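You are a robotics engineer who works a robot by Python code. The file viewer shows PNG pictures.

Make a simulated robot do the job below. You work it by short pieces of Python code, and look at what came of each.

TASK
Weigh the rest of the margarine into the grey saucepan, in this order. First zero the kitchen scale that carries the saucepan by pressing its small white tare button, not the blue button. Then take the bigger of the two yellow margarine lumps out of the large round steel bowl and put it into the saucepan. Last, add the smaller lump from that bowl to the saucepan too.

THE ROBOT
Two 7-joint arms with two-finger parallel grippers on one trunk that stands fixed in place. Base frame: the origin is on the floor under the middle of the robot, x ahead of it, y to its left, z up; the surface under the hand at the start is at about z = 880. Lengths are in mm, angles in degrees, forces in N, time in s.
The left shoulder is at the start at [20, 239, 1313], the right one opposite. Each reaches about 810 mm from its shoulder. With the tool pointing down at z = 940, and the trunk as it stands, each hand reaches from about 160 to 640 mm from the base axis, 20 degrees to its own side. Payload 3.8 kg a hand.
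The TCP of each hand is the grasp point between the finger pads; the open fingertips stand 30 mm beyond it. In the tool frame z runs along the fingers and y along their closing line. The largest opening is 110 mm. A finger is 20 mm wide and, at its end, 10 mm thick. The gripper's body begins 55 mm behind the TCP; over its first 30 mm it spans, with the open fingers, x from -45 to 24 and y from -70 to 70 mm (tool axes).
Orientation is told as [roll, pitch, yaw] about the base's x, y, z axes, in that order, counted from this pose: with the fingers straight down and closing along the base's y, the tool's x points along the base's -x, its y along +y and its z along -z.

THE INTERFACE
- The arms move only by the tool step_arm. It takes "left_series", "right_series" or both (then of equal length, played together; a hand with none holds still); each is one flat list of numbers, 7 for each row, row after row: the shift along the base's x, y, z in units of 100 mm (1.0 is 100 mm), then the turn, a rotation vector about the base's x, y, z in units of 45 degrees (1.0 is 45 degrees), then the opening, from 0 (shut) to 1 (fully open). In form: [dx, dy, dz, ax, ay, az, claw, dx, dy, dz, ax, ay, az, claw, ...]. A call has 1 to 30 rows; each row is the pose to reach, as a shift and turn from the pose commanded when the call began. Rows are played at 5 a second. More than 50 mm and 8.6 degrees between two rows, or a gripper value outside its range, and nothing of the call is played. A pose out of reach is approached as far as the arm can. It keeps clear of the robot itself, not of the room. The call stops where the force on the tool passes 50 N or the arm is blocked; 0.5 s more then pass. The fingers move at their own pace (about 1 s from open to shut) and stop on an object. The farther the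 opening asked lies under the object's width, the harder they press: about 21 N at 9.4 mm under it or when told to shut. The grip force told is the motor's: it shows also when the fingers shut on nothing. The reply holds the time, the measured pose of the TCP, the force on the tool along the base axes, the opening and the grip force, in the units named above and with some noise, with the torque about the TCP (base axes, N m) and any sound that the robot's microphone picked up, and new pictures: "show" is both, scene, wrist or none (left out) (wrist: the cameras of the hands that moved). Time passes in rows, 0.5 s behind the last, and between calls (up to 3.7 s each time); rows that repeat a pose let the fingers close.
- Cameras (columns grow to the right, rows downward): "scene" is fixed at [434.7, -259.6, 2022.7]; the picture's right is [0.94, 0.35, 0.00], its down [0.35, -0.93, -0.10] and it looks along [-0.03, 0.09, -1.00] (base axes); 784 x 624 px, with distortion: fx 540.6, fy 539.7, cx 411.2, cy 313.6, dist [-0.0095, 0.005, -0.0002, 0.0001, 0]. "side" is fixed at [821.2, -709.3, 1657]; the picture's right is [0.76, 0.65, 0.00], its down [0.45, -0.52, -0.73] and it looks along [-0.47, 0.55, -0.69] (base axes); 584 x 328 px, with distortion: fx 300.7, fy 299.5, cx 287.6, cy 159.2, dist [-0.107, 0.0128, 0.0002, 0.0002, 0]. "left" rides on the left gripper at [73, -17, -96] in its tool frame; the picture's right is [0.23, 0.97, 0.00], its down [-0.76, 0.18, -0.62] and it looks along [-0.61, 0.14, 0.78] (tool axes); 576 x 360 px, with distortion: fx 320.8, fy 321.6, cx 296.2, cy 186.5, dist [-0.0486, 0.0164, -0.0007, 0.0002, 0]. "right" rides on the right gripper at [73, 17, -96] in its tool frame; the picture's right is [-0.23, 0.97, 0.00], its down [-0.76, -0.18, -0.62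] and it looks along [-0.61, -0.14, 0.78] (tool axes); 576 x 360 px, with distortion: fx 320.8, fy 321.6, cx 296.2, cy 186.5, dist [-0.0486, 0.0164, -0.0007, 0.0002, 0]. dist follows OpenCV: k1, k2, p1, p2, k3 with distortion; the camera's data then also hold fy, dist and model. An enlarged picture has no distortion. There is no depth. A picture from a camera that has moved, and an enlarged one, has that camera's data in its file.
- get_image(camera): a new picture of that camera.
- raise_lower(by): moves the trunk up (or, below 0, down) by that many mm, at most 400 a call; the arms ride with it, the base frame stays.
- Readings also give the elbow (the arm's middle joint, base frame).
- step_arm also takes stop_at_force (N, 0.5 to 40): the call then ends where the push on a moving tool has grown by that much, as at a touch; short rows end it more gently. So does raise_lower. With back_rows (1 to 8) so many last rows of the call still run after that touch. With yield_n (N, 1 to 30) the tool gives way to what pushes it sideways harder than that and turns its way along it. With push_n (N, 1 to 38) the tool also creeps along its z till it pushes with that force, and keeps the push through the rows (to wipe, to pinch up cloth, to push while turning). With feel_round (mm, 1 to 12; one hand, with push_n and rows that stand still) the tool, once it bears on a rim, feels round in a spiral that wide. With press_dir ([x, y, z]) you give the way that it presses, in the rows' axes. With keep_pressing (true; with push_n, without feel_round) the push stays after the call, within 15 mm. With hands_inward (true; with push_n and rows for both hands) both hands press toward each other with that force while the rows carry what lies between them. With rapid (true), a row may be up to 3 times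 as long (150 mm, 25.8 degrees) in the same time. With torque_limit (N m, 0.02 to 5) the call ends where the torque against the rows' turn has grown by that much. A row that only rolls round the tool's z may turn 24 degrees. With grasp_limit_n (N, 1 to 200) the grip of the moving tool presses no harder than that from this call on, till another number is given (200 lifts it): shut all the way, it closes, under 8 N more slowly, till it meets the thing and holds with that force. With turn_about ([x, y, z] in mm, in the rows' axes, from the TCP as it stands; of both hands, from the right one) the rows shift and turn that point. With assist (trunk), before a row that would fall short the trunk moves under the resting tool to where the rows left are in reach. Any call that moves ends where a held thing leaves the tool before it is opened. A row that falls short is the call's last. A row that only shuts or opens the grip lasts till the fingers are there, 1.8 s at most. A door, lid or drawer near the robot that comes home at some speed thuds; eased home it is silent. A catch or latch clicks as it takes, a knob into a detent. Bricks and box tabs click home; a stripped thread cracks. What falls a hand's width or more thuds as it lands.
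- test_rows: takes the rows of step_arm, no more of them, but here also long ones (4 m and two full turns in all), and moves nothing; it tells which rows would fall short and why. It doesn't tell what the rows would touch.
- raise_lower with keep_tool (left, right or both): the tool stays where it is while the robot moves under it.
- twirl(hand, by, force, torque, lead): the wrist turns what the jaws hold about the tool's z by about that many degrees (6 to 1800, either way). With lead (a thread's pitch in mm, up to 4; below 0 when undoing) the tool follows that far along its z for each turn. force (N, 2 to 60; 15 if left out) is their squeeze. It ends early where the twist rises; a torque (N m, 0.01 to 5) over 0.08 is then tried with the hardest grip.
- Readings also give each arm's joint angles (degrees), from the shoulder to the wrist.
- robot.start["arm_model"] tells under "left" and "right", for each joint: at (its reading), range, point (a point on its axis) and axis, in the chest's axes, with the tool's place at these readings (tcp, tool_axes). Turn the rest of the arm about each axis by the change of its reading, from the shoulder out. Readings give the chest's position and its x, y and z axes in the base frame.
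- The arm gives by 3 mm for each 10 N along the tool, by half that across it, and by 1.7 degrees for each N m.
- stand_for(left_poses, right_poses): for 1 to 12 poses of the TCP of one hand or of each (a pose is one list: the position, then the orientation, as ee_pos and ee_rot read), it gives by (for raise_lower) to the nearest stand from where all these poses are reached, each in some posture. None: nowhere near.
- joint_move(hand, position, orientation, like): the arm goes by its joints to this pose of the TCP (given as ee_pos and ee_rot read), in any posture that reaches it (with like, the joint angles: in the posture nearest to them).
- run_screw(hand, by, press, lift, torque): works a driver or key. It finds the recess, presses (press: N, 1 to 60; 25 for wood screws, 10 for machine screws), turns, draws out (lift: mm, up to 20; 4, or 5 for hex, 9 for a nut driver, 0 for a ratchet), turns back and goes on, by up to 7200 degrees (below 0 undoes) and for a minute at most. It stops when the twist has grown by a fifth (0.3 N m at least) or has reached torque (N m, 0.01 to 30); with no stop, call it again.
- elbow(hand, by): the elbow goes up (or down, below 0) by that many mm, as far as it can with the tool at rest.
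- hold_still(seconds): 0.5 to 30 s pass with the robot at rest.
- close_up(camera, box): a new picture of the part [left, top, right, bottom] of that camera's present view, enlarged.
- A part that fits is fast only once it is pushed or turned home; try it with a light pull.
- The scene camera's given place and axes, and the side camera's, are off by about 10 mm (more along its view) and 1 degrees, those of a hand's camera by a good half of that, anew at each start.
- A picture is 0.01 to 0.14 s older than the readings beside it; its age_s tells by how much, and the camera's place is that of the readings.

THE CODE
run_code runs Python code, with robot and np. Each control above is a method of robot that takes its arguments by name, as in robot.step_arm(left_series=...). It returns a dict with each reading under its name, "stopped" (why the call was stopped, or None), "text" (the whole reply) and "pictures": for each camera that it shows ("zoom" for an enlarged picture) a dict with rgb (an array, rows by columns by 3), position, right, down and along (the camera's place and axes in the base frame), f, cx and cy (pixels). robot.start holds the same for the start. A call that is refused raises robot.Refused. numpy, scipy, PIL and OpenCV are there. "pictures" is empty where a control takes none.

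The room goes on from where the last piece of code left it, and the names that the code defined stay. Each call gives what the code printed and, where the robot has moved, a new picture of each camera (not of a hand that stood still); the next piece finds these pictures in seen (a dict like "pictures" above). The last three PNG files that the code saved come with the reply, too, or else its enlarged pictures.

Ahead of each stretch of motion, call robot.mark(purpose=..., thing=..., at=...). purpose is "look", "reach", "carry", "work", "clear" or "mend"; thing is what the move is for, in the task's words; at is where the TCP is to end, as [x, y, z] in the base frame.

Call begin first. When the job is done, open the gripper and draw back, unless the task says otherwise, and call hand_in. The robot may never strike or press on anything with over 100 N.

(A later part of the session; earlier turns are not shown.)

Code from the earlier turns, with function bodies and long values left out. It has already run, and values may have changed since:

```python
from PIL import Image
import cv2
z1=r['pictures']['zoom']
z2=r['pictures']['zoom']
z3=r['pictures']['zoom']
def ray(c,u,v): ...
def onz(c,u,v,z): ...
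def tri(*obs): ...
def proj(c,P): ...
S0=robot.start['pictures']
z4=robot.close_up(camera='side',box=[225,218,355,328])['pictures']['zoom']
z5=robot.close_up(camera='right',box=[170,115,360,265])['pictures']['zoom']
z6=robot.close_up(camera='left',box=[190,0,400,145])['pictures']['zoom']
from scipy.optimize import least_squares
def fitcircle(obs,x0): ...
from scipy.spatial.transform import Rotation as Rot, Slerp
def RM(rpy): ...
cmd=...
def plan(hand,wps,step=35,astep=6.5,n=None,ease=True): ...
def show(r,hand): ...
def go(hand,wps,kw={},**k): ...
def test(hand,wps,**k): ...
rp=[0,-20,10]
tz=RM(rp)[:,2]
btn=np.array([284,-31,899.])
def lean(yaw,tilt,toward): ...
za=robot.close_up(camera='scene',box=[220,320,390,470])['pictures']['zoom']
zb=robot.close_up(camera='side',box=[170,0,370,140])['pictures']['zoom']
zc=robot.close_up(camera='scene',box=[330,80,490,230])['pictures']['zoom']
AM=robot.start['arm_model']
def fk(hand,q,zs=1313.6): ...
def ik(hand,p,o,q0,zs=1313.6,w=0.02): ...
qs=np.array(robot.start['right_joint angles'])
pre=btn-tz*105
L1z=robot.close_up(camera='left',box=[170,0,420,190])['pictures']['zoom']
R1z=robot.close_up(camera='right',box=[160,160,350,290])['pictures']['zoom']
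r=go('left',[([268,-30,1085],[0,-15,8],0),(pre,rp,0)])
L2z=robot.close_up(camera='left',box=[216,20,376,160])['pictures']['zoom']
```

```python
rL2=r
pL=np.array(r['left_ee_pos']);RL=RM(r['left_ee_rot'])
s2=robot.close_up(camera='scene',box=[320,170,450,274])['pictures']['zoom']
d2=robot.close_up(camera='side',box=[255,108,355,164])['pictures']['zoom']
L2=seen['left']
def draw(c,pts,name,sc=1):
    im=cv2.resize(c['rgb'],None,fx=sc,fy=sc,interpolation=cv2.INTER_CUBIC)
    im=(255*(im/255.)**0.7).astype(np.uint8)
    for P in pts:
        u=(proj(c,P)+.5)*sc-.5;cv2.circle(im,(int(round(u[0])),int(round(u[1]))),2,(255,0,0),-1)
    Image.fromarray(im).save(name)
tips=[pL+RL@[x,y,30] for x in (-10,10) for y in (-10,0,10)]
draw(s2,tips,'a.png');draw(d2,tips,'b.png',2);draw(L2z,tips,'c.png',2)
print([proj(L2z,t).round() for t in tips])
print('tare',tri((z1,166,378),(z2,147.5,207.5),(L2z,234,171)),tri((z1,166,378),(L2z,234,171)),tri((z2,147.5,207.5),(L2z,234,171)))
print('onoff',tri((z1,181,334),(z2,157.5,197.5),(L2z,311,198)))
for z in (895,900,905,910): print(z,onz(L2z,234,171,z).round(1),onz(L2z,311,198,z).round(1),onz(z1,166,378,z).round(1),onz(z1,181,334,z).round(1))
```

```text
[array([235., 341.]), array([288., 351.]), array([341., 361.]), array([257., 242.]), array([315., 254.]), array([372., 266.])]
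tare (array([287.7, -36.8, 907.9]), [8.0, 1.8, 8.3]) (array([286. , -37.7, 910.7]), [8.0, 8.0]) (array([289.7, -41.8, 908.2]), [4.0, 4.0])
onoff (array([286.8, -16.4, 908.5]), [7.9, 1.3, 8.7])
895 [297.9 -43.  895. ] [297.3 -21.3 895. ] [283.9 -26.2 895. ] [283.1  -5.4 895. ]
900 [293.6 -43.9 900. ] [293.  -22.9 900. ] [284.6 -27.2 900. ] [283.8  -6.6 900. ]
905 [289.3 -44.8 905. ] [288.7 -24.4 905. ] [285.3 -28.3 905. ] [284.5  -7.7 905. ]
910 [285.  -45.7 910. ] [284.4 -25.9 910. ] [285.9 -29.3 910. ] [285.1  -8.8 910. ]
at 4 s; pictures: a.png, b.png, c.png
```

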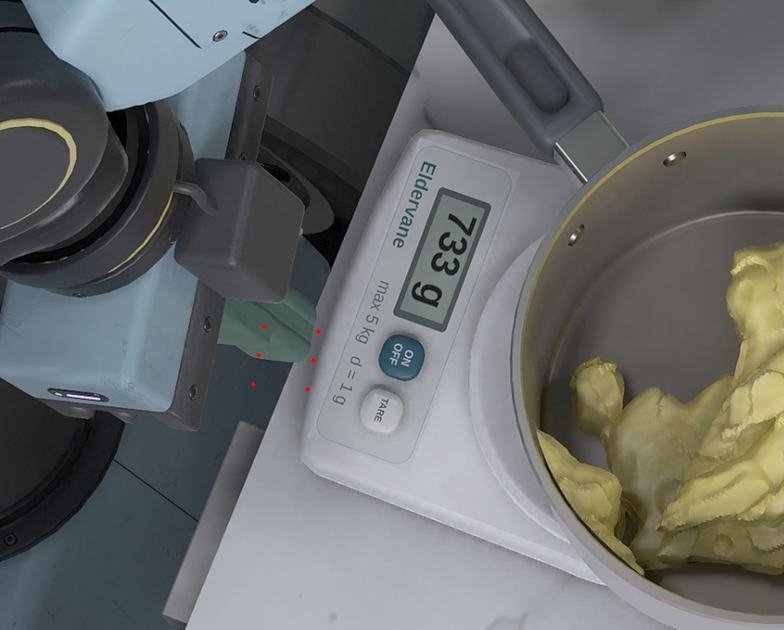

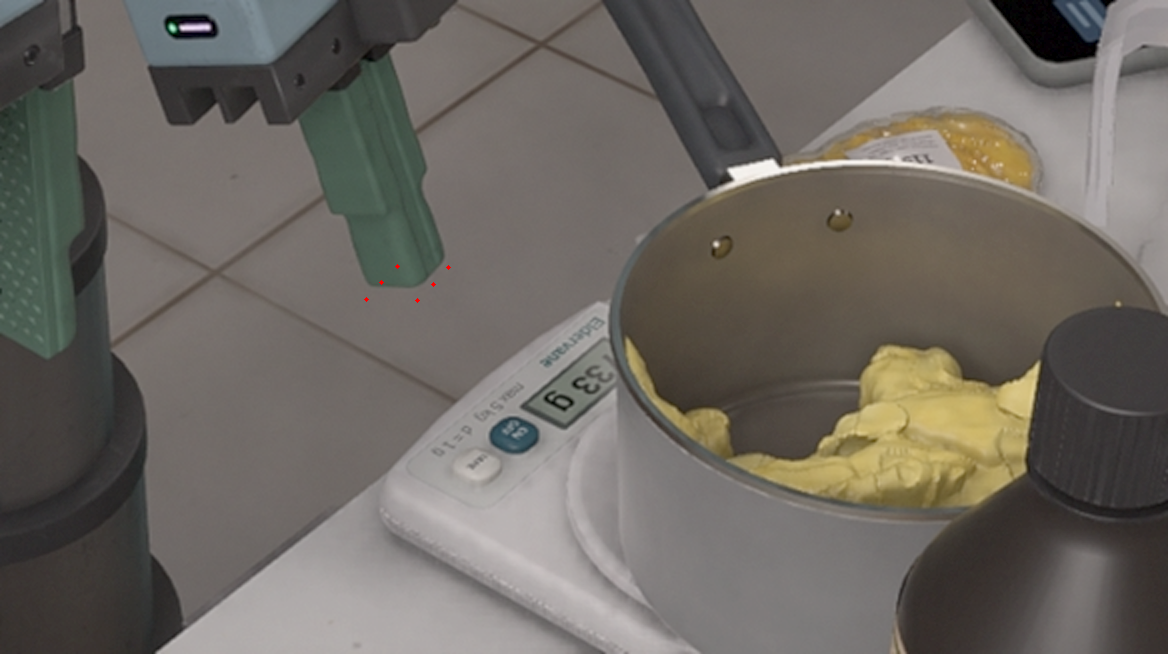

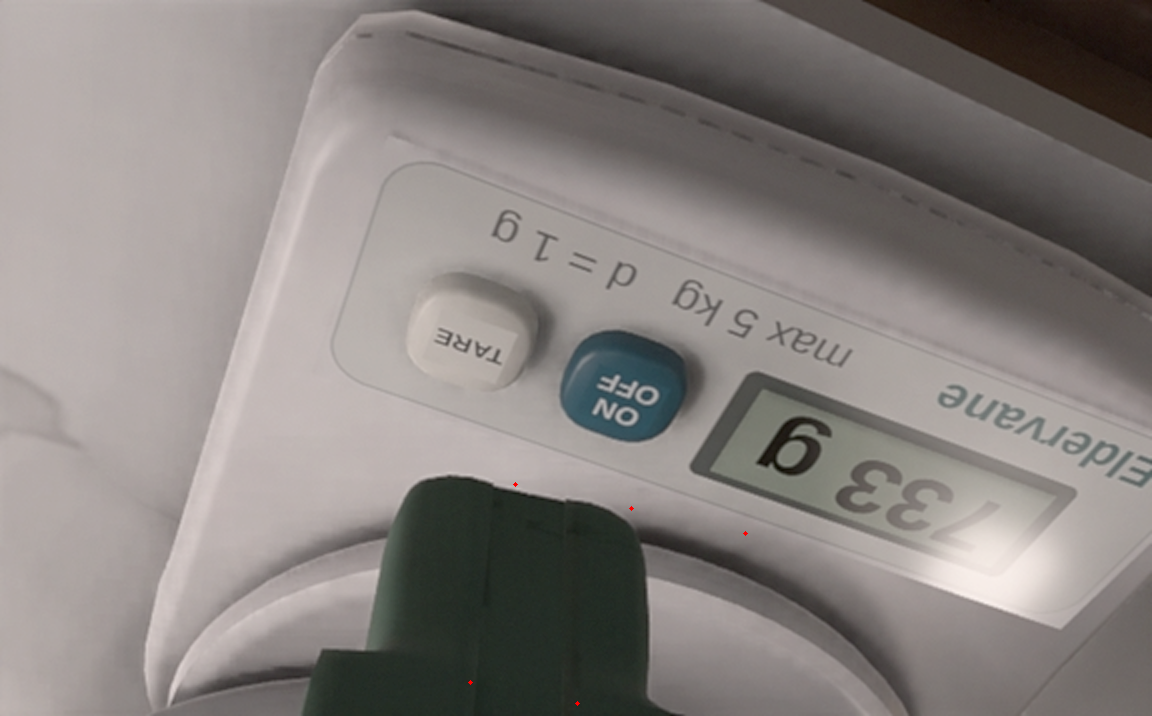

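```python
def crop(c,box,sc,pts=[],g=0.55):
    l,t,rr,b=box
    im=cv2.resize(c['rgb'][t:b,l:rr],None,fx=sc,fy=sc,interpolation=cv2.INTER_CUBIC)
    im=(255*(im/255.)**g).astype(np.uint8)
    for P in pts:
        u=(proj(c,P)-[l,t]+.5)*sc-.5;cv2.circle(im,(int(round(u[0])),int(round(u[1]))),2,(255,0,0),-1)
    return im
def tp(r,h,v): return np.array(r[h+'_ee_pos'])+RM(r[h+'_ee_rot'])@np.array(v,float)
st=robot.start
T=[[10,y,30] for y in (-65,-55,55,65)]
a=np.hstack([crop(S0['left'],(105,65,165,125),8,[tp(st,'left',v) for v in T]),crop(S0['left'],(385,125,445,185),8,[tp(st,'left',v) for v in T])])
b=np.hstack([crop(S0['right'],(145,135,205,195),8,[tp(st,'right',v) for v in T]),crop(S0['right'],(395,80,455,140),8,[tp(st,'right',v) for v in T])])
Image.fromarray(np.vstack([a,b])).save('a.png')
T2=[[x,y,30] for x in (-10,10) for y in (-65,-55,55,65)]
draw(zb,[tp(st,h,v) for v in T2 for h in ('left','right')],'b.png',2)
draw(za,[tp(st,'right',v) for v in T2],'c.png')
```

```text
at 4 s; pictures: a.png, b.png, c.png
```

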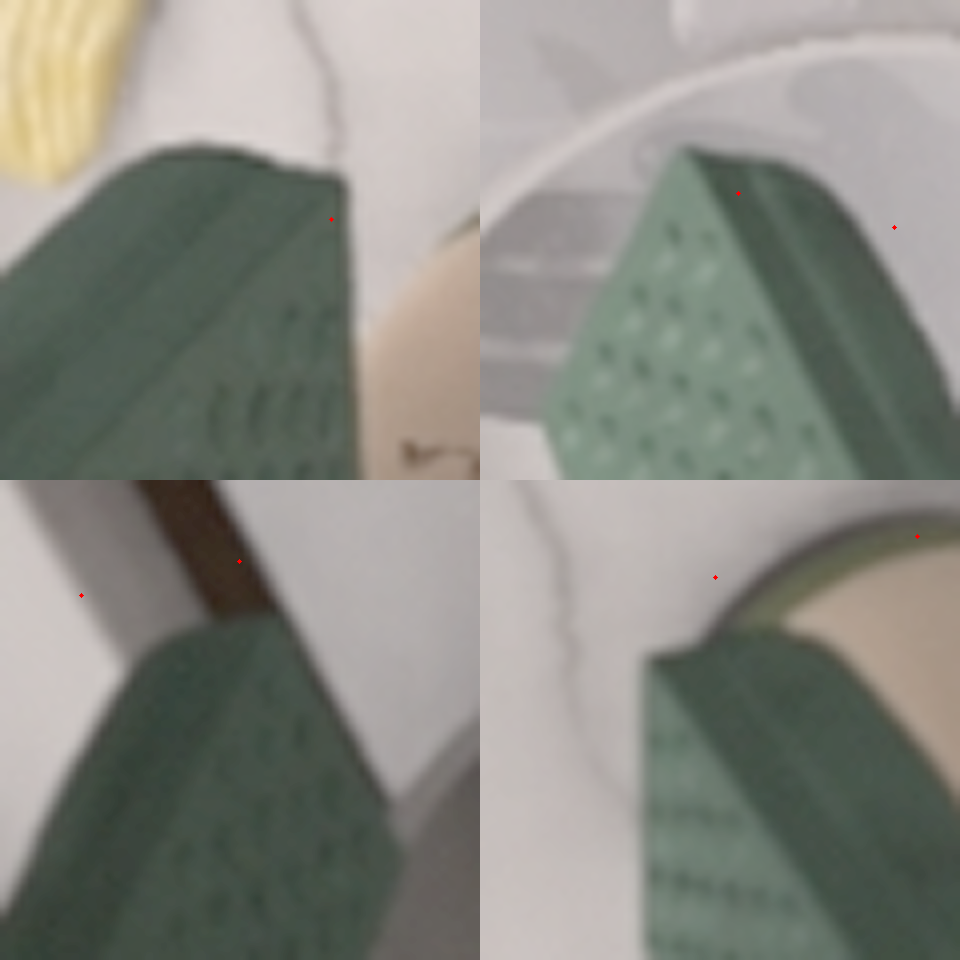

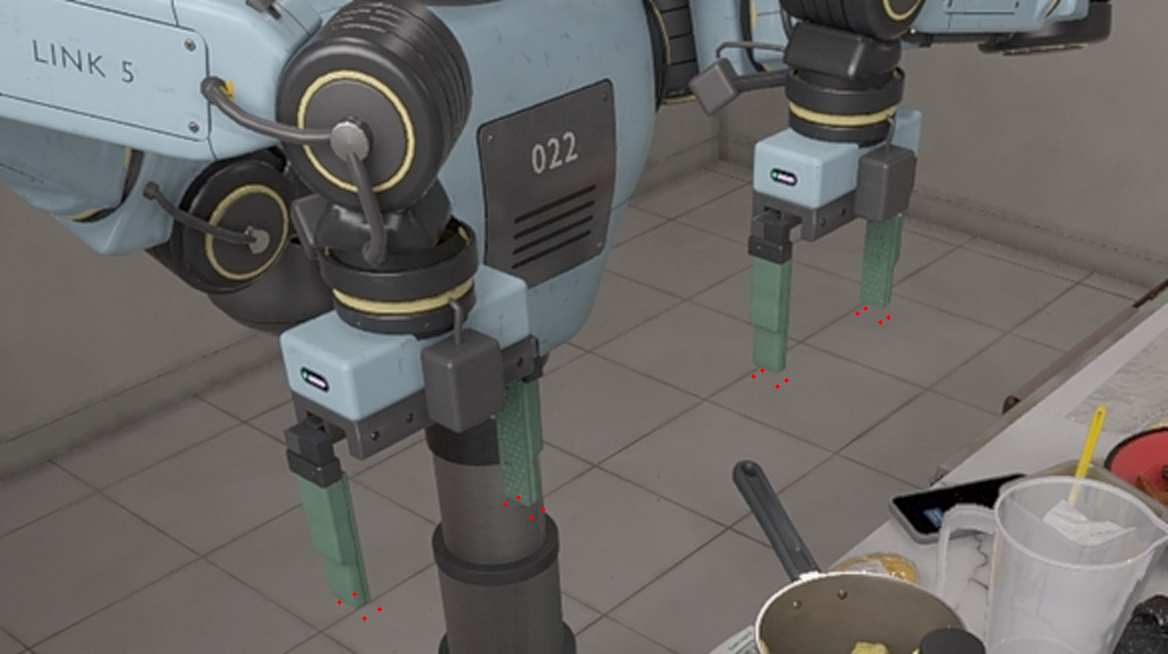

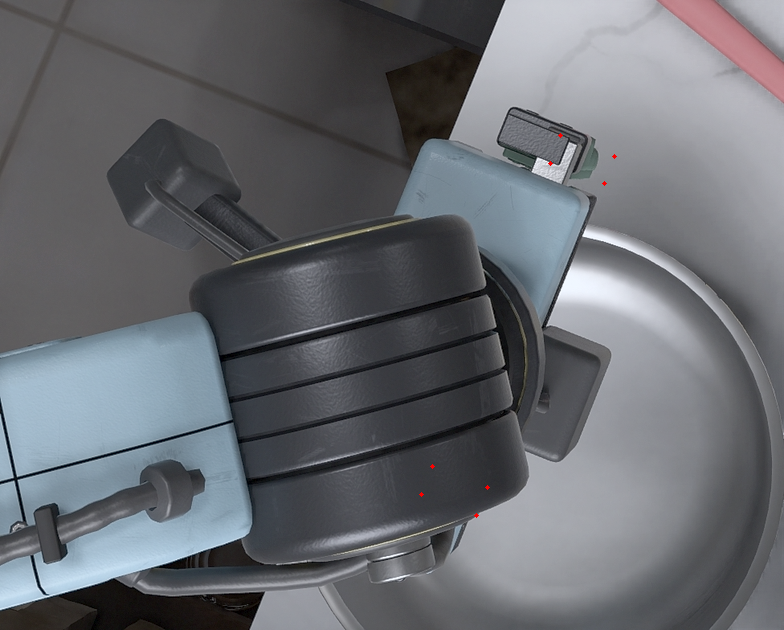

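```python
SL,SR,SS,SD=S0['left'],S0['right'],S0['scene'],S0['side']
known=[('left',SL,(147.7,87.1),tp(st,'left',[10,-55,30]),.7),('left',SL,(410.6,142.8),tp(st,'left',[10,55,30]),.7),('left',SL,(392.4,177),tp(st,'left',[-10,55,30]),1),
('left',L2z,(265,247),tp(rL2,'left',[10,0,30]),.7),
('right',SR,(179.6,151.4),tp(st,'right',[10,-55,30]),.7),('right',SR,(415.2,101.4),tp(st,'right',[10,55,30]),.7),('right',SR,(195.2,180.8),tp(st,'right',[-10,-55,30]),1),
('side',zb,(441.3,154.3),tp(st,'left',[-10,55,30]),1.5),('side',zb,(263.8,253.3),tp(st,'right',[-10,55,30]),1.5),('side',d2,(215.8,137.3),tp(rL2,'left',[-10,0,30]),1.5),
('side',d2,(25.5,179),tp(rL2,'right',[-10,55,30]),1.5),
('scene',s2,(316,333),tp(rL2,'left',[-10,0,30]),1.2),('scene',za,(591,178),tp(st,'right',[-10,55,30]),1.5)]
free={
'tare':[('scene',s2,(381,410),.5),('side',d2,(238.3,232.5),.7),('left',L2z,(234,173),.5)],
'onoff':[('scene',s2,(401,356),.5),('side',d2,(257,216.5),.7),('left',L2z,(311,199),.5)],
'disp1':[('scene',s2,(393,315),.7),('side',d2,(260,203),1),('left',L2z,(373,185),.7)],
'disp2':[('scene',s2,(446,333),.7),('side',d2,(280,215),1),('left',L2z,(344,236),.7)],
'rivet':[('scene',s2,(674,158),.7),('side',d2,(419.5,109.5),.7),('left',z6,(415,71),1),('left',L1z,(412,109),1)],
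'rivet2':[('scene',s2,(575,235),.7),('side',d2,(360.5,123),.7)],
'mtip':[('scene',z1,(633,232),1),('left',z6,(377,273),1),('left',L1z,(371,293),1)],
'moval':[('scene',z1,(472,366),1.5),('left',z6,(262,152),1.5),('left',L1z,(261,179),1.5)],
'mball':[('scene',z1,(339,362),1.5),('left',L1z,(265,46),1.5),('side',d2,(352,216),2.5)],
'hole':[('scene',SS,(357,304),2),('side',z2,(63,287),2)],
'small':[('scene',z3,(313,311),1),('side',z4,(253,216),1),('right',z5,(247,133),1),('right',R1z,(250,129),1.5)],
'big':[('scene',z3,(411,236),2),('side',z4,(315,190),2),('right',z5,(321,155),2),('right',R1z,(347,157),2)],
}
cams=['scene','side','left','right'];corr={k:np.zeros(6) for k in cams}
def fix(name,c,x=None):
    x=corr[name] if x is None else x
    B=np.c_[c['right'],c['down'],c['along']]
    B2=B@Rot.from_rotvec(x[3:],degrees=True).as_matrix()
    d=dict(c);d['position']=np.array(c['position'])+B@x[:3];d['right'],d['down'],d['along']=B2.T
    return d
def res(c,uv,P):
    return (proj(c,P)-uv)*((np.array(P)-c['position'])@c['along'])/c['f']
def bundle(verbose=True):
    names=list(free)
    P0=np.array([tri(*[(o[1],*o[2]) for o in free[n]])[0] for n in names])
    def f(x):
        C={k:x[6*i:6*i+6] for i,k in enumerate(cams)};P=x[24:].reshape(-1,3);o=[]
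        for k in cams: o+=list(C[k]/(np.array([7,7,12,.7,.7,.7])*(1 if k in('scene','side') else .6)))
        for n,c,uv,Q,s in known: o+=list(res(fix(n,c,C[n]),uv,Q)/s)
        for nm,Q in zip(names,P):
            for n,c,uv,s in free[nm]: o+=list(res(fix(n,c,C[n]),uv,Q)/s)
        return np.array(o)
    r=least_squares(f,np.r_[np.zeros(24),P0.ravel()],loss='soft_l1')
    for i,k in enumerate(cams): corr[k]=r.x[6*i:6*i+6];print(k,corr[k].round(2))
    P=dict(zip(names,r.x[24:].reshape(-1,3)))
    for n in names: print(n,P[n].round(1),[np.linalg.norm(res(fix(a,c),uv,P[n])).round(1) for a,c,uv,s in free[n]])
    print([np.linalg.norm(res(fix(n,c),uv,Q)).round(1) for n,c,uv,Q,s in known])
    return P
PT=bundle()
print('pan',fitcircle([(fix('scene',z1),[(270,340),(482,132),(694,340),(482,549),(632,193),(331,488)]),(fix('side',d2),[(305,152),(420,80),(450,259),(340,222),(345,101),(560,125)]),(fix('left',z6),[(83,150),(448,150),(270,336)]),(fix('left',L1z),[(86,170),(446,170),(268,349)])],[400,-20,1000,80]))
print('bowl',fitcircle([(fix('scene',z3),[(115,320),(390,38),(667,320),(390,606),(195,120),(590,522)]),(fix('side',z4),[(142,175),(295,29),(442,175)]),(fix('right',z5),[(106,205),(280,78),(457,215),(290,337)])],[630,-490,990,125]))
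print('bottle',tri((fix('scene',SS),505,320),(fix('side',d2),550,180)))
```

```text
scene [ 1.28 -1.83 24.69 -0.37 -0.04 -0.78]
side [-2.14  6.29 18.61  0.28  0.07  0.38]
left [ 7.35  0.72  7.72 -0.32 -0.43 -0.07]
right [ 0.43 -2.4  -7.91 -0.25  0.11  0.  ]
tare [288.9 -37.9 908.5] [np.float64(0.2), np.float64(0.6), np.float64(0.3)]
onoff [288.3 -18.1 908.4] [np.float64(0.2), np.float64(0.2), np.float64(0.1)]
disp1 [280.   -5.3 906.1] [np.float64(0.2), np.float64(0.8), np.float64(0.6)]
disp2 [298.5  -4.7 905.8] [np.float64(0.8), np.float64(1.4), np.float64(0.2)]
rivet [356.2  57.1 984. ] [np.float64(0.3), np.float64(0.1), np.float64(0.5), np.float64(0.8)]
rivet2 [335.7  22.5 983.4] [np.float64(0.2), np.float64(0.2)]
mtip [450.   67.6 988.3] [np.float64(0.2), np.float64(1.0), np.float64(0.8)]
moval [409.7  -1.1 968.9] [np.float64(0.1), np.float64(0.7), np.float64(0.6)]
mball [356.6 -11.8 940. ] [np.float64(0.9), np.float64(0.7), np.float64(1.5)]
hole [ 286.9 -182.7  885.8] [np.float64(0.5), np.float64(0.5)]
small [ 589.6 -486.7  891.7] [np.float64(0.1), np.float64(0.3), np.float64(0.4), np.float64(0.4)]
big [ 619.2 -435.6  897.9] [np.float64(0.7), np.float64(0.4), np.float64(0.6), np.float64(0.4)]
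[np.float64(0.4), np.float64(0.5), np.float64(1.1), np.float64(2.7), np.float64(0.5), np.float64(0.1), np.float64(1.1), np.float64(0.3), np.float64(0.2), np.float64(0.6), np.float64(0.9), np.float64(1.8), np.float64(0.2)]
pan (array([ 410. ,    2.5, 1001.1,   82.6]), array([-0.2, -0.3, -0.1,  0.3,  0.1,  0.6, -0.4,  1.7,  1.2,  0.2,  0.2,
        0.1, -0.9, -0.6, -0.5, -0.9, -0.6,  0.3]))
bowl (array([ 609.8, -457.3,  983.2,  120.8]), array([ 0.6, -0.7, -0.4,  1.2, -0. ,  1. ,  0. ,  1. , -0. , -1.5, -0.4,
        0.3, -1.1]))
bottle (array([ 547.1, -139.8, 1149.5]), [1.3, 1.3])
at 4 s; pictures: none, as the robot has not moved
```

```python
for i in (3,9,11):
    k=list(known[i]);k[3]=tp(rL2,'left',[10 if i==3 else -10,-2.5,30]);known[i]=tuple(k)
PT=bundle()
tgt=PT['tare']+[0,-2,0]
tcp=tgt-RM(rp)@[9,-2.5,30]
print(tcp)
robot.mark(purpose='reach',thing='small white tare button',at=(tcp+[0,0,9]).round().tolist())
r=go('left',[(tcp+[-6,0,20],rp,0),(tcp+[0,0,9],rp,0)],step=20)
rL3=r
L3z=robot.close_up(camera='left',box=[206,70,366,170])['pictures']['zoom']
d3=robot.close_up(camera='side',box=[255,108,355,164])['pictures']['zoom']
s3=robot.close_up(camera='scene',box=[320,170,450,274])['pictures']['zoom']
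```

```text
scene [ 0.61 -1.77 25.99 -0.39  0.   -0.84]
side [-1.320e+00  5.250e+00  1.794e+01  2.000e-01  1.000e-02  3.300e-01]
left [ 6.85  0.62  7.67 -0.31 -0.43 -0.12]
right [ 0.36 -2.39 -7.9  -0.24  0.14  0.  ]
tare [289.1 -38.5 908.3] [np.float64(0.2), np.float64(0.6), np.float64(0.4)]
onoff [288.5 -18.7 908.2] [np.float64(0.1), np.float64(0.3), np.float64(0.1)]
disp1 [280.3  -6.  905.9] [np.float64(0.1), np.float64(0.7), np.float64(0.5)]
disp2 [298.8  -5.2 905.5] [np.float64(0.7), np.float64(1.5), np.float64(0.1)]
rivet [356.2  56.5 983.8] [np.float64(0.4), np.float64(0.2), np.float64(0.5), np.float64(0.8)]
rivet2 [335.8  21.8 983.3] [np.float64(0.3), np.float64(0.3)]
mtip [449.9  67.  988.3] [np.float64(0.2), np.float64(1.0), np.float64(0.8)]
moval [409.7  -1.7 968.9] [np.float64(0.1), np.float64(0.7), np.float64(0.6)]
mball [356.7 -12.4 939.8] [np.float64(0.9), np.float64(0.7), np.float64(1.5)]
hole [ 287.2 -183.2  885.5] [np.float64(0.4), np.float64(0.4)]
small [ 590.1 -486.8  891. ] [np.float64(0.1), np.float64(0.3), np.float64(0.4), np.float64(0.5)]
big [ 619.7 -435.6  897.3] [np.float64(0.7), np.float64(0.4), np.float64(0.6), np.float64(0.4)]
[np.float64(0.5), np.float64(0.3), np.float64(1.0), np.float64(2.4), np.float64(0.5), np.float64(0.1), np.float64(1.1), np.float64(0.4), np.float64(0.2), np.float64(0.8), np.float64(0.8), np.float64(1.7), np.float64(0.5)]
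[286.89188885 -38.31707112 939.55093281]
5 rows
clock: 5.1
left_ee_pos: [287.4, -38.6, 948.9]
left_ee_rot: [-0.1, -19.8, 10.1]
left_contact_force: [-0.7, 1.2, 0.4]
left_torque: [0.0, 0.0, -0.01]
left_grip_width: 0.0
left_grasp_force: 16.9
left_joint angles: [92.5, -0.3, -108.4, 119.7, -112.1, 86.1, -46.4]
left_elbow: [343.3, 208.1, 1217.3]
right_ee_pos: [349.6, -339.1, 1171.2]
right_ee_rot: [0.0, -0.2, -0.1]
right_contact_force: [0.0, -0.4, -0.2]
right_torque: [0.01, 0.03, 0.02]
right_grip_width: 110.1
right_grasp_force: 0.1
right_joint angles: [-13.4, 126.7, 22.1, 117.3, 124.3, -78.6, 35.4]
right_elbow: [95.2, -491.3, 1402.5]
left joints allow a turn about the tool's z of: [130.0, -230.0]
trunk travel left (down, up): [-310.0, 260.0]
chest position: [0.2, -0.3, 1213.8]
chest axes: [[1.0, 0.0, 0.0], [0.0, 1.0, 0.0], [0.0, 0.0, 1.0]]
at 5 s; pictures: scene, left, side, 049_zoom.png, 050_zoom.png, 051_zoom.png
```

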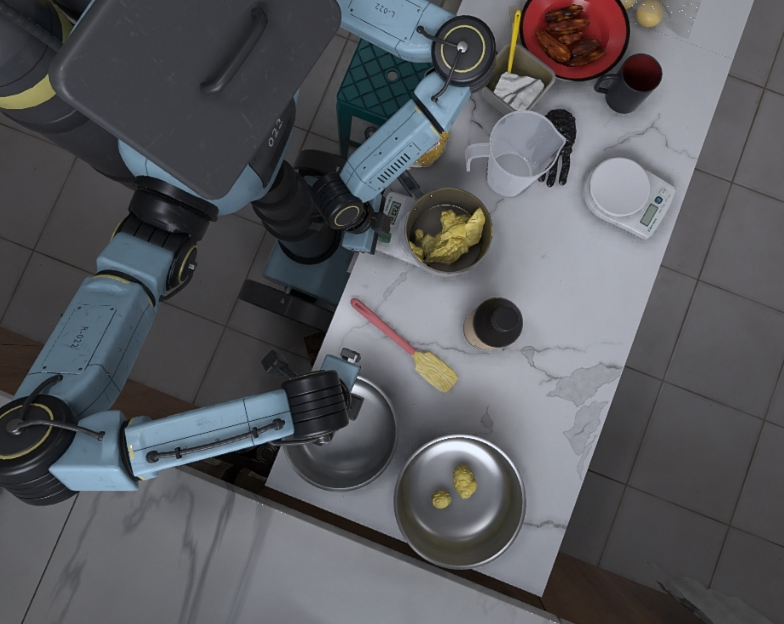

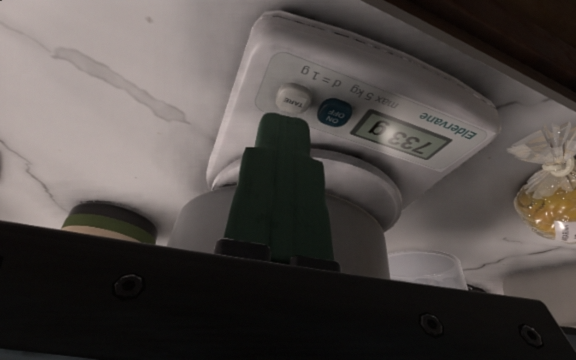

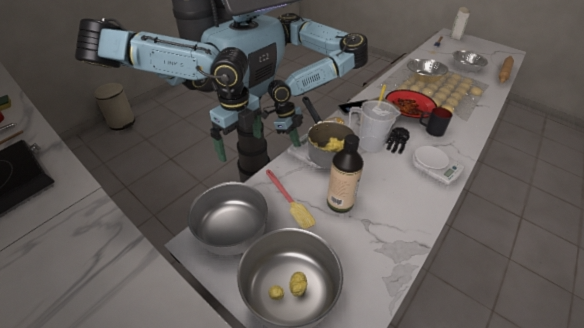

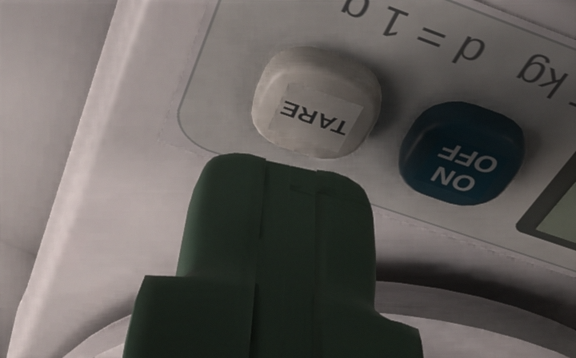

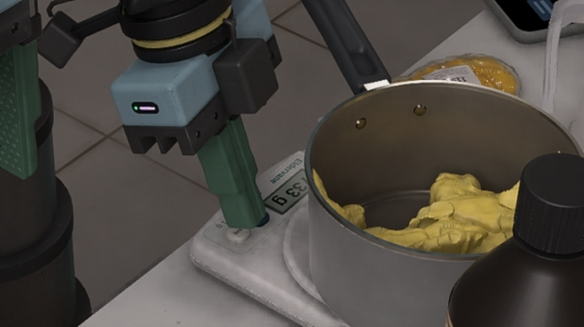

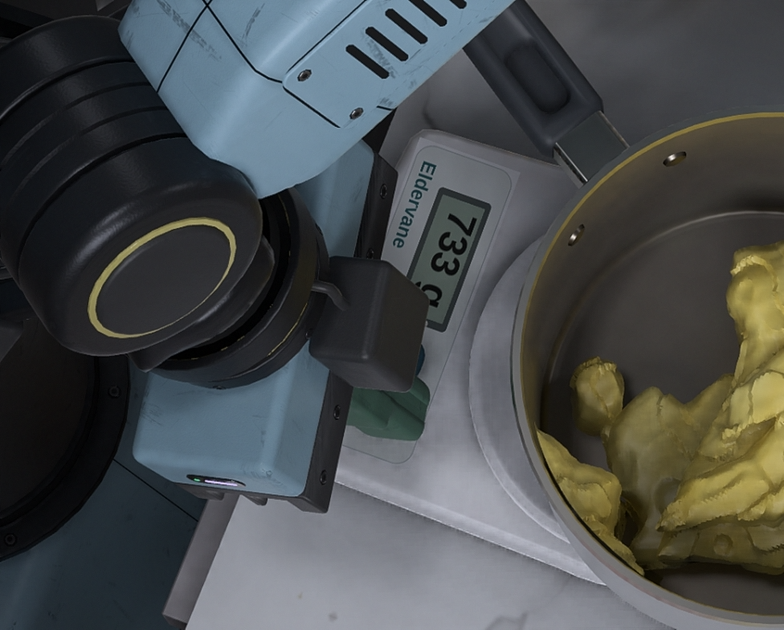

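```python
c=fix('left',L3z)
print(proj(c,PT['tare']),proj(c,PT['onoff']))
print(tri((c,314,118),(fix('left',L2z),234,173),(fix('scene',s2),381,410),(fix('side',d2),238.3,232.5)))
ze=tp(rL3,'left',[10,0,30])[2]
for uv in [(205,165),(292,165),(372,200)]: print(onz(c,*uv,ze).round(1))
c=fix('scene',s3)
for uv in [(417,438),(427,410),(430,388)]: print(onz(c,*uv,ze+7).round(1))
print(onz(fix('left',L3z),400,155,906).round(1))
```

```text
[303.37740454 121.68450169] [452.81835068 171.9280688 ]
(array([288.9, -38.1, 907.8]), [0.9, 0.7, 0.4, 0.5])
[292.1 -48.6 917.3]
[287.5 -39.6 917.3]
[288.6 -29.1 917.3]
[305.8 -46.2 924.3]
[305.4 -36.2 924.3]
[303.6 -28.8 924.3]
[290.9 -24.9 906. ]
at 5 s; pictures: none, as the robot has not moved
```

```python
robot.mark(purpose='work',thing='small white tare button',at=(tcp+[0,-2,-2]).round().tolist())
rows=[[0,-1.2,-3],[0,-2,-6]]+[[0,-2,-z] for z in np.arange(7.5,18,1.5)]
last=np.array(rows[-1]);rows+=[last+[0,0,10],last+[-6,0,28]]
X=[[a/100,b/100,c_/100,0,0,0,0] for a,b,c_ in rows]
r=robot.step_arm(left_series=np.ravel(X).tolist(),stop_at_force=6,back_rows=2)
print(r['text'])
cmd['left']['p']=np.array(r['left_ee_pos'])
_=robot.close_up(camera='left',box=[226,50,476,200])
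_=robot.close_up(camera='scene',box=[320,170,450,274])
```

```text
clock: 8.2
left_ee_pos: [279.0, -40.1, 965.2]
left_ee_rot: [-0.2, -19.9, 10.1]
left_contact_force: [-0.4, -0.5, -0.4]
left_torque: [0.02, 0.0, 0.01]
left_grip_width: 0.0
left_grasp_force: 16.2
left_joint angles: [94.0, -0.5, -106.2, 121.1, -109.8, 87.6, -45.7]
left_elbow: [342.6, 208.2, 1227.2]
right_ee_pos: [349.5, -339.1, 1171.2]
right_ee_rot: [0.0, -0.2, -0.1]
right_contact_force: [0.2, -0.3, 0.1]
right_torque: [0.0, 0.01, 0.01]
right_grip_width: 110.1
right_grasp_force: 0.1
right_joint angles: [-13.4, 126.7, 22.1, 117.3, 124.3, -78.6, 35.4]
right_elbow: [95.2, -491.3, 1402.5]
left joints allow a turn about the tool's z of: [130.0, -230.0]
a touch in row 9; it went on from row 10
trunk travel left (down, up): [-310.0, 260.0]
chest position: [0.1, -0.3, 1213.8]
chest axes: [[1.0, 0.0, 0.0001], [0.0, 1.0, 0.0], [-0.0001, 0.0, 1.0]]
heard: click
at 8 s; pictures: scene, left, side, 054_zoom.png, 055_zoom.png
```

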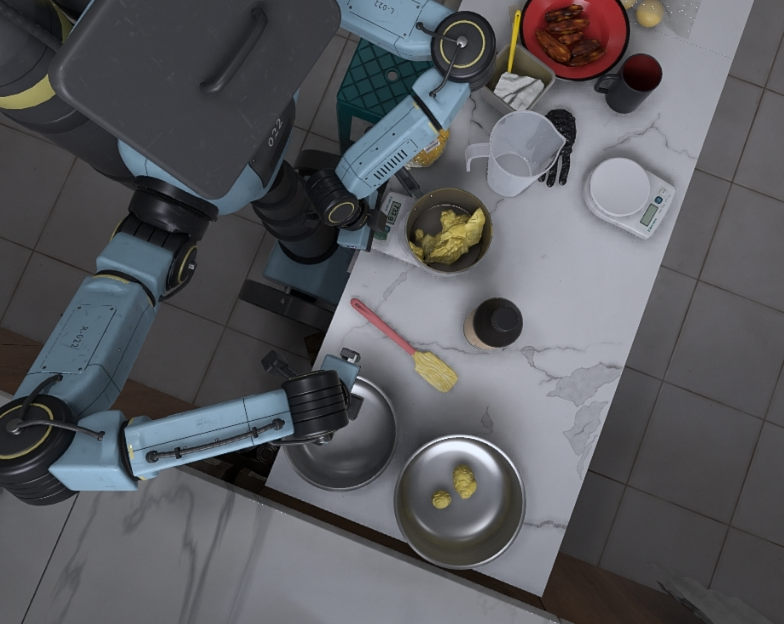

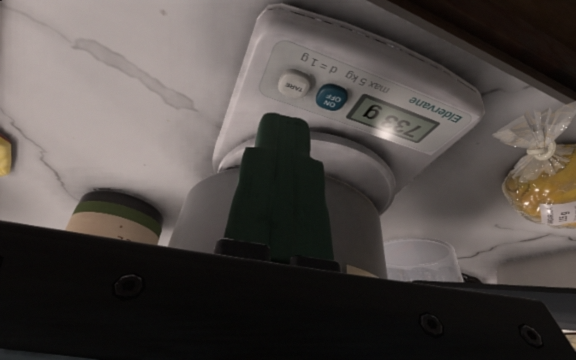

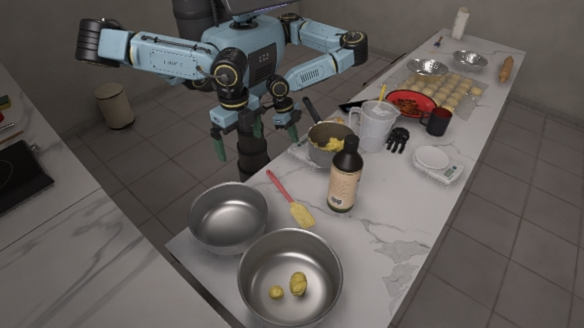

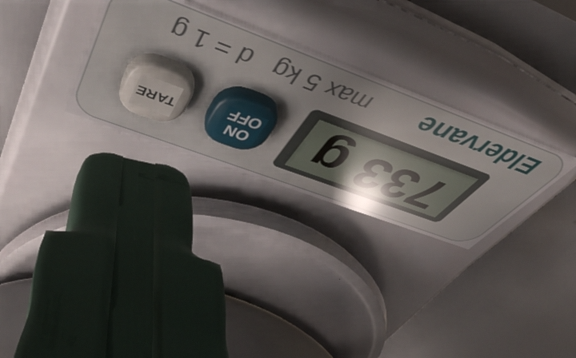

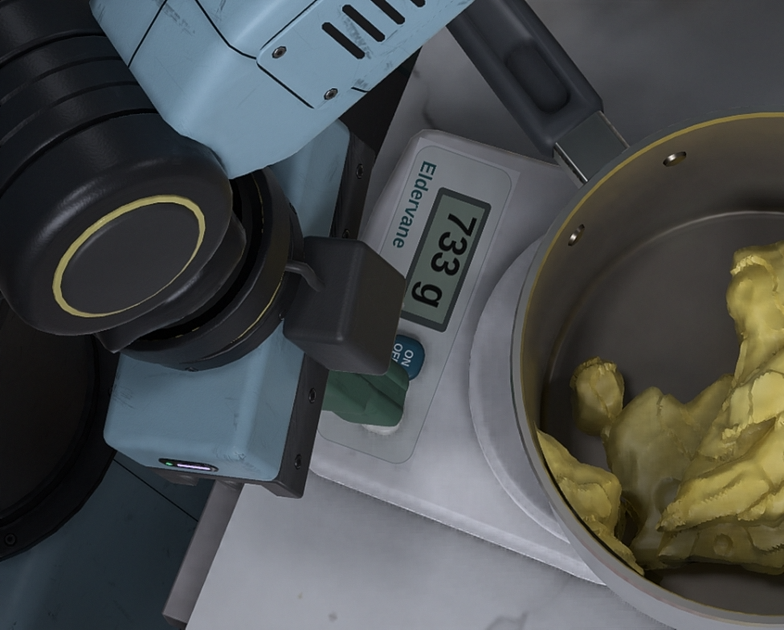

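```python
r=robot.hold_still(seconds=1.0);print(r['clock'],r['text'][-200:])
_=robot.close_up(camera='scene',box=[320,170,450,274])
```

```text
9.2 24.3, -78.6, 35.4]
right_elbow: [95.2, -491.3, 1402.5]
trunk travel left (down, up): [-310.0, 260.0]
chest position: [0.2, -0.3, 1213.8]
chest axes: [[1.0, 0.0, 0.0], [0.0, 1.0, 0.0], [0.0, 0.0, 1.0]]
at 9 s; pictures: scene, side, 058_zoom.png
```

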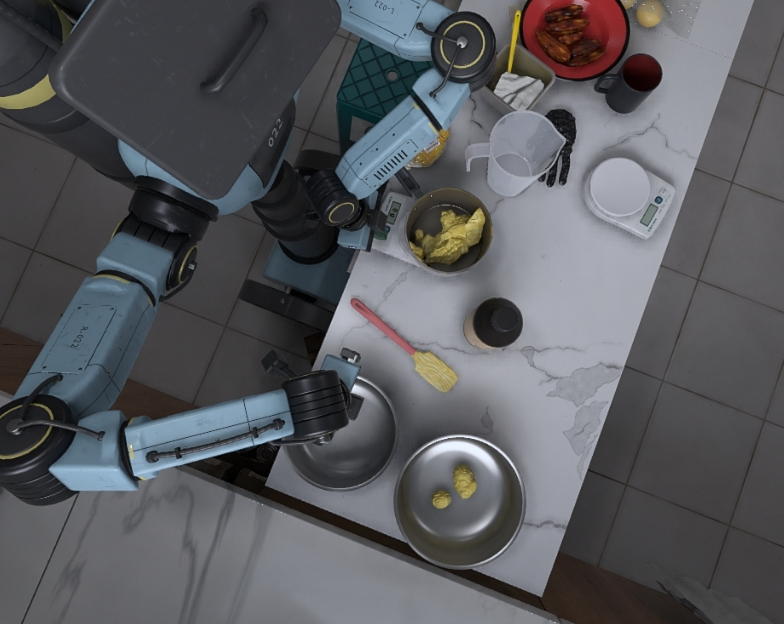

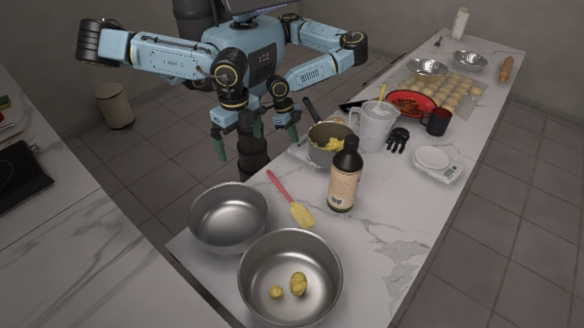

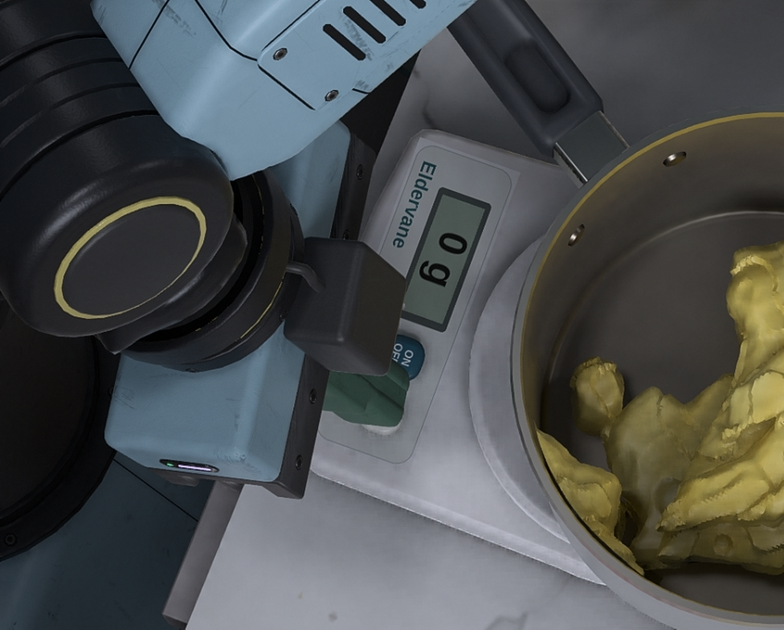

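```python
wps=[([262,-38,1060],[0,-17,10],0),([275,40,1140],[0,-10,10],.5),([310,270,1190],[0,0,10],1)]
test('left',wps)
robot.mark(purpose='clear',thing='small white tare button',at=[310,270,1190])
r=go('left',wps,step=40)
sp=robot.close_up(camera='scene',box=[380,178,510,282])['pictures']['zoom']
sb=robot.close_up(camera='scene',box=[395,440,525,544])['pictures']['zoom']
def ortho(c,cx,cy,z,half,name,sc=4,polys=[]):
    n=2*half*sc
    xs=cx-half+np.arange(n)/sc;ys=cy+half-np.arange(n)/sc
    Xg,Yg=np.meshgrid(xs,ys);P=np.stack([Xg,Yg,np.full_like(Xg,z)],-1).reshape(-1,3)
    uv=proj(c,P).reshape(2,n,n).astype(np.float32)
    im=cv2.remap(c['rgb'],uv[0],uv[1],cv2.INTER_CUBIC);im=(255*(im/255.)**.75).astype(np.uint8)
    ov=im.copy()
    for x in range(int(np.ceil((cx-half)/20))*20,cx+half,20):
        u=int((x-cx+half)*sc);cv2.line(ov,(u,0),(u,n),(0,255,255),1);cv2.putText(im,str(x),(u+2,14),0,.45,(255,0,0),1);cv2.putText(ov,str(x),(u+2,14),0,.45,(255,0,0),1)
    for y in range(int(np.ceil((cy-half)/20))*20,cy+half,20):
        v=int((cy+half-y)*sc);cv2.line(ov,(0,v),(n,v),(0,255,255),1);cv2.putText(im,str(y),(2,v-2),0,.45,(255,0,0),1);cv2.putText(ov,str(y),(2,v-2),0,.45,(255,0,0),1)
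    im=cv2.addWeighted(im,.7,ov,.3,0)
    for pl in polys:
        q=np.array([[(p[0]-cx+half)*sc,(cy+half-p[1])*sc] for p in pl]).astype(np.int32);cv2.polylines(im,[q],True,(255,0,255),1)
    Image.fromarray(im).save(name)
ortho(fix('scene',sp),410,2,935,100,'a.png')
ortho(fix('scene',sb),610,-457,897,80,'b.png',5)
dp=robot.close_up(camera='side',box=[290,112,387,167])['pictures']['zoom']
draw(dp,[],'c.png',2)
```

```text
17 every row is in reach
15 rows
clock: 12.8
left_ee_pos: [312.5, 270.0, 1190.2]
left_ee_rot: [0.1, -0.2, 9.7]
left_contact_force: [-0.6, 0.6, -0.2]
left_torque: [0.02, 0.02, 0.01]
left_grip_width: 110.0
left_grasp_force: 0.1
left_joint angles: [107.8, 63.6, -76.0, 125.5, -65.3, 108.9, -103.2]
left_elbow: [180.8, 515.1, 1269.6]
right_ee_pos: [349.6, -339.3, 1171.1]
right_ee_rot: [0.0, -0.2, -0.1]
right_contact_force: [0.0, 0.4, -0.2]
right_torque: [-0.02, 0.01, -0.01]
right_grip_width: 110.1
right_grasp_force: 0.1
right_joint angles: [-13.4, 126.7, 22.1, 117.3, 124.3, -78.5, 35.4]
right_elbow: [95.2, -491.3, 1402.5]
left joints allow a turn about the tool's z of: [70.0, -280.0]
trunk travel left (down, up): [-310.0, 260.0]
chest position: [0.2, -0.5, 1213.8]
chest axes: [[1.0, 0.0, 0.0], [0.0, 1.0, 0.0002], [0.0, -0.0002, 1.0]]
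at 13 s; pictures: scene, left, side, a.png, b.png, c.png
```

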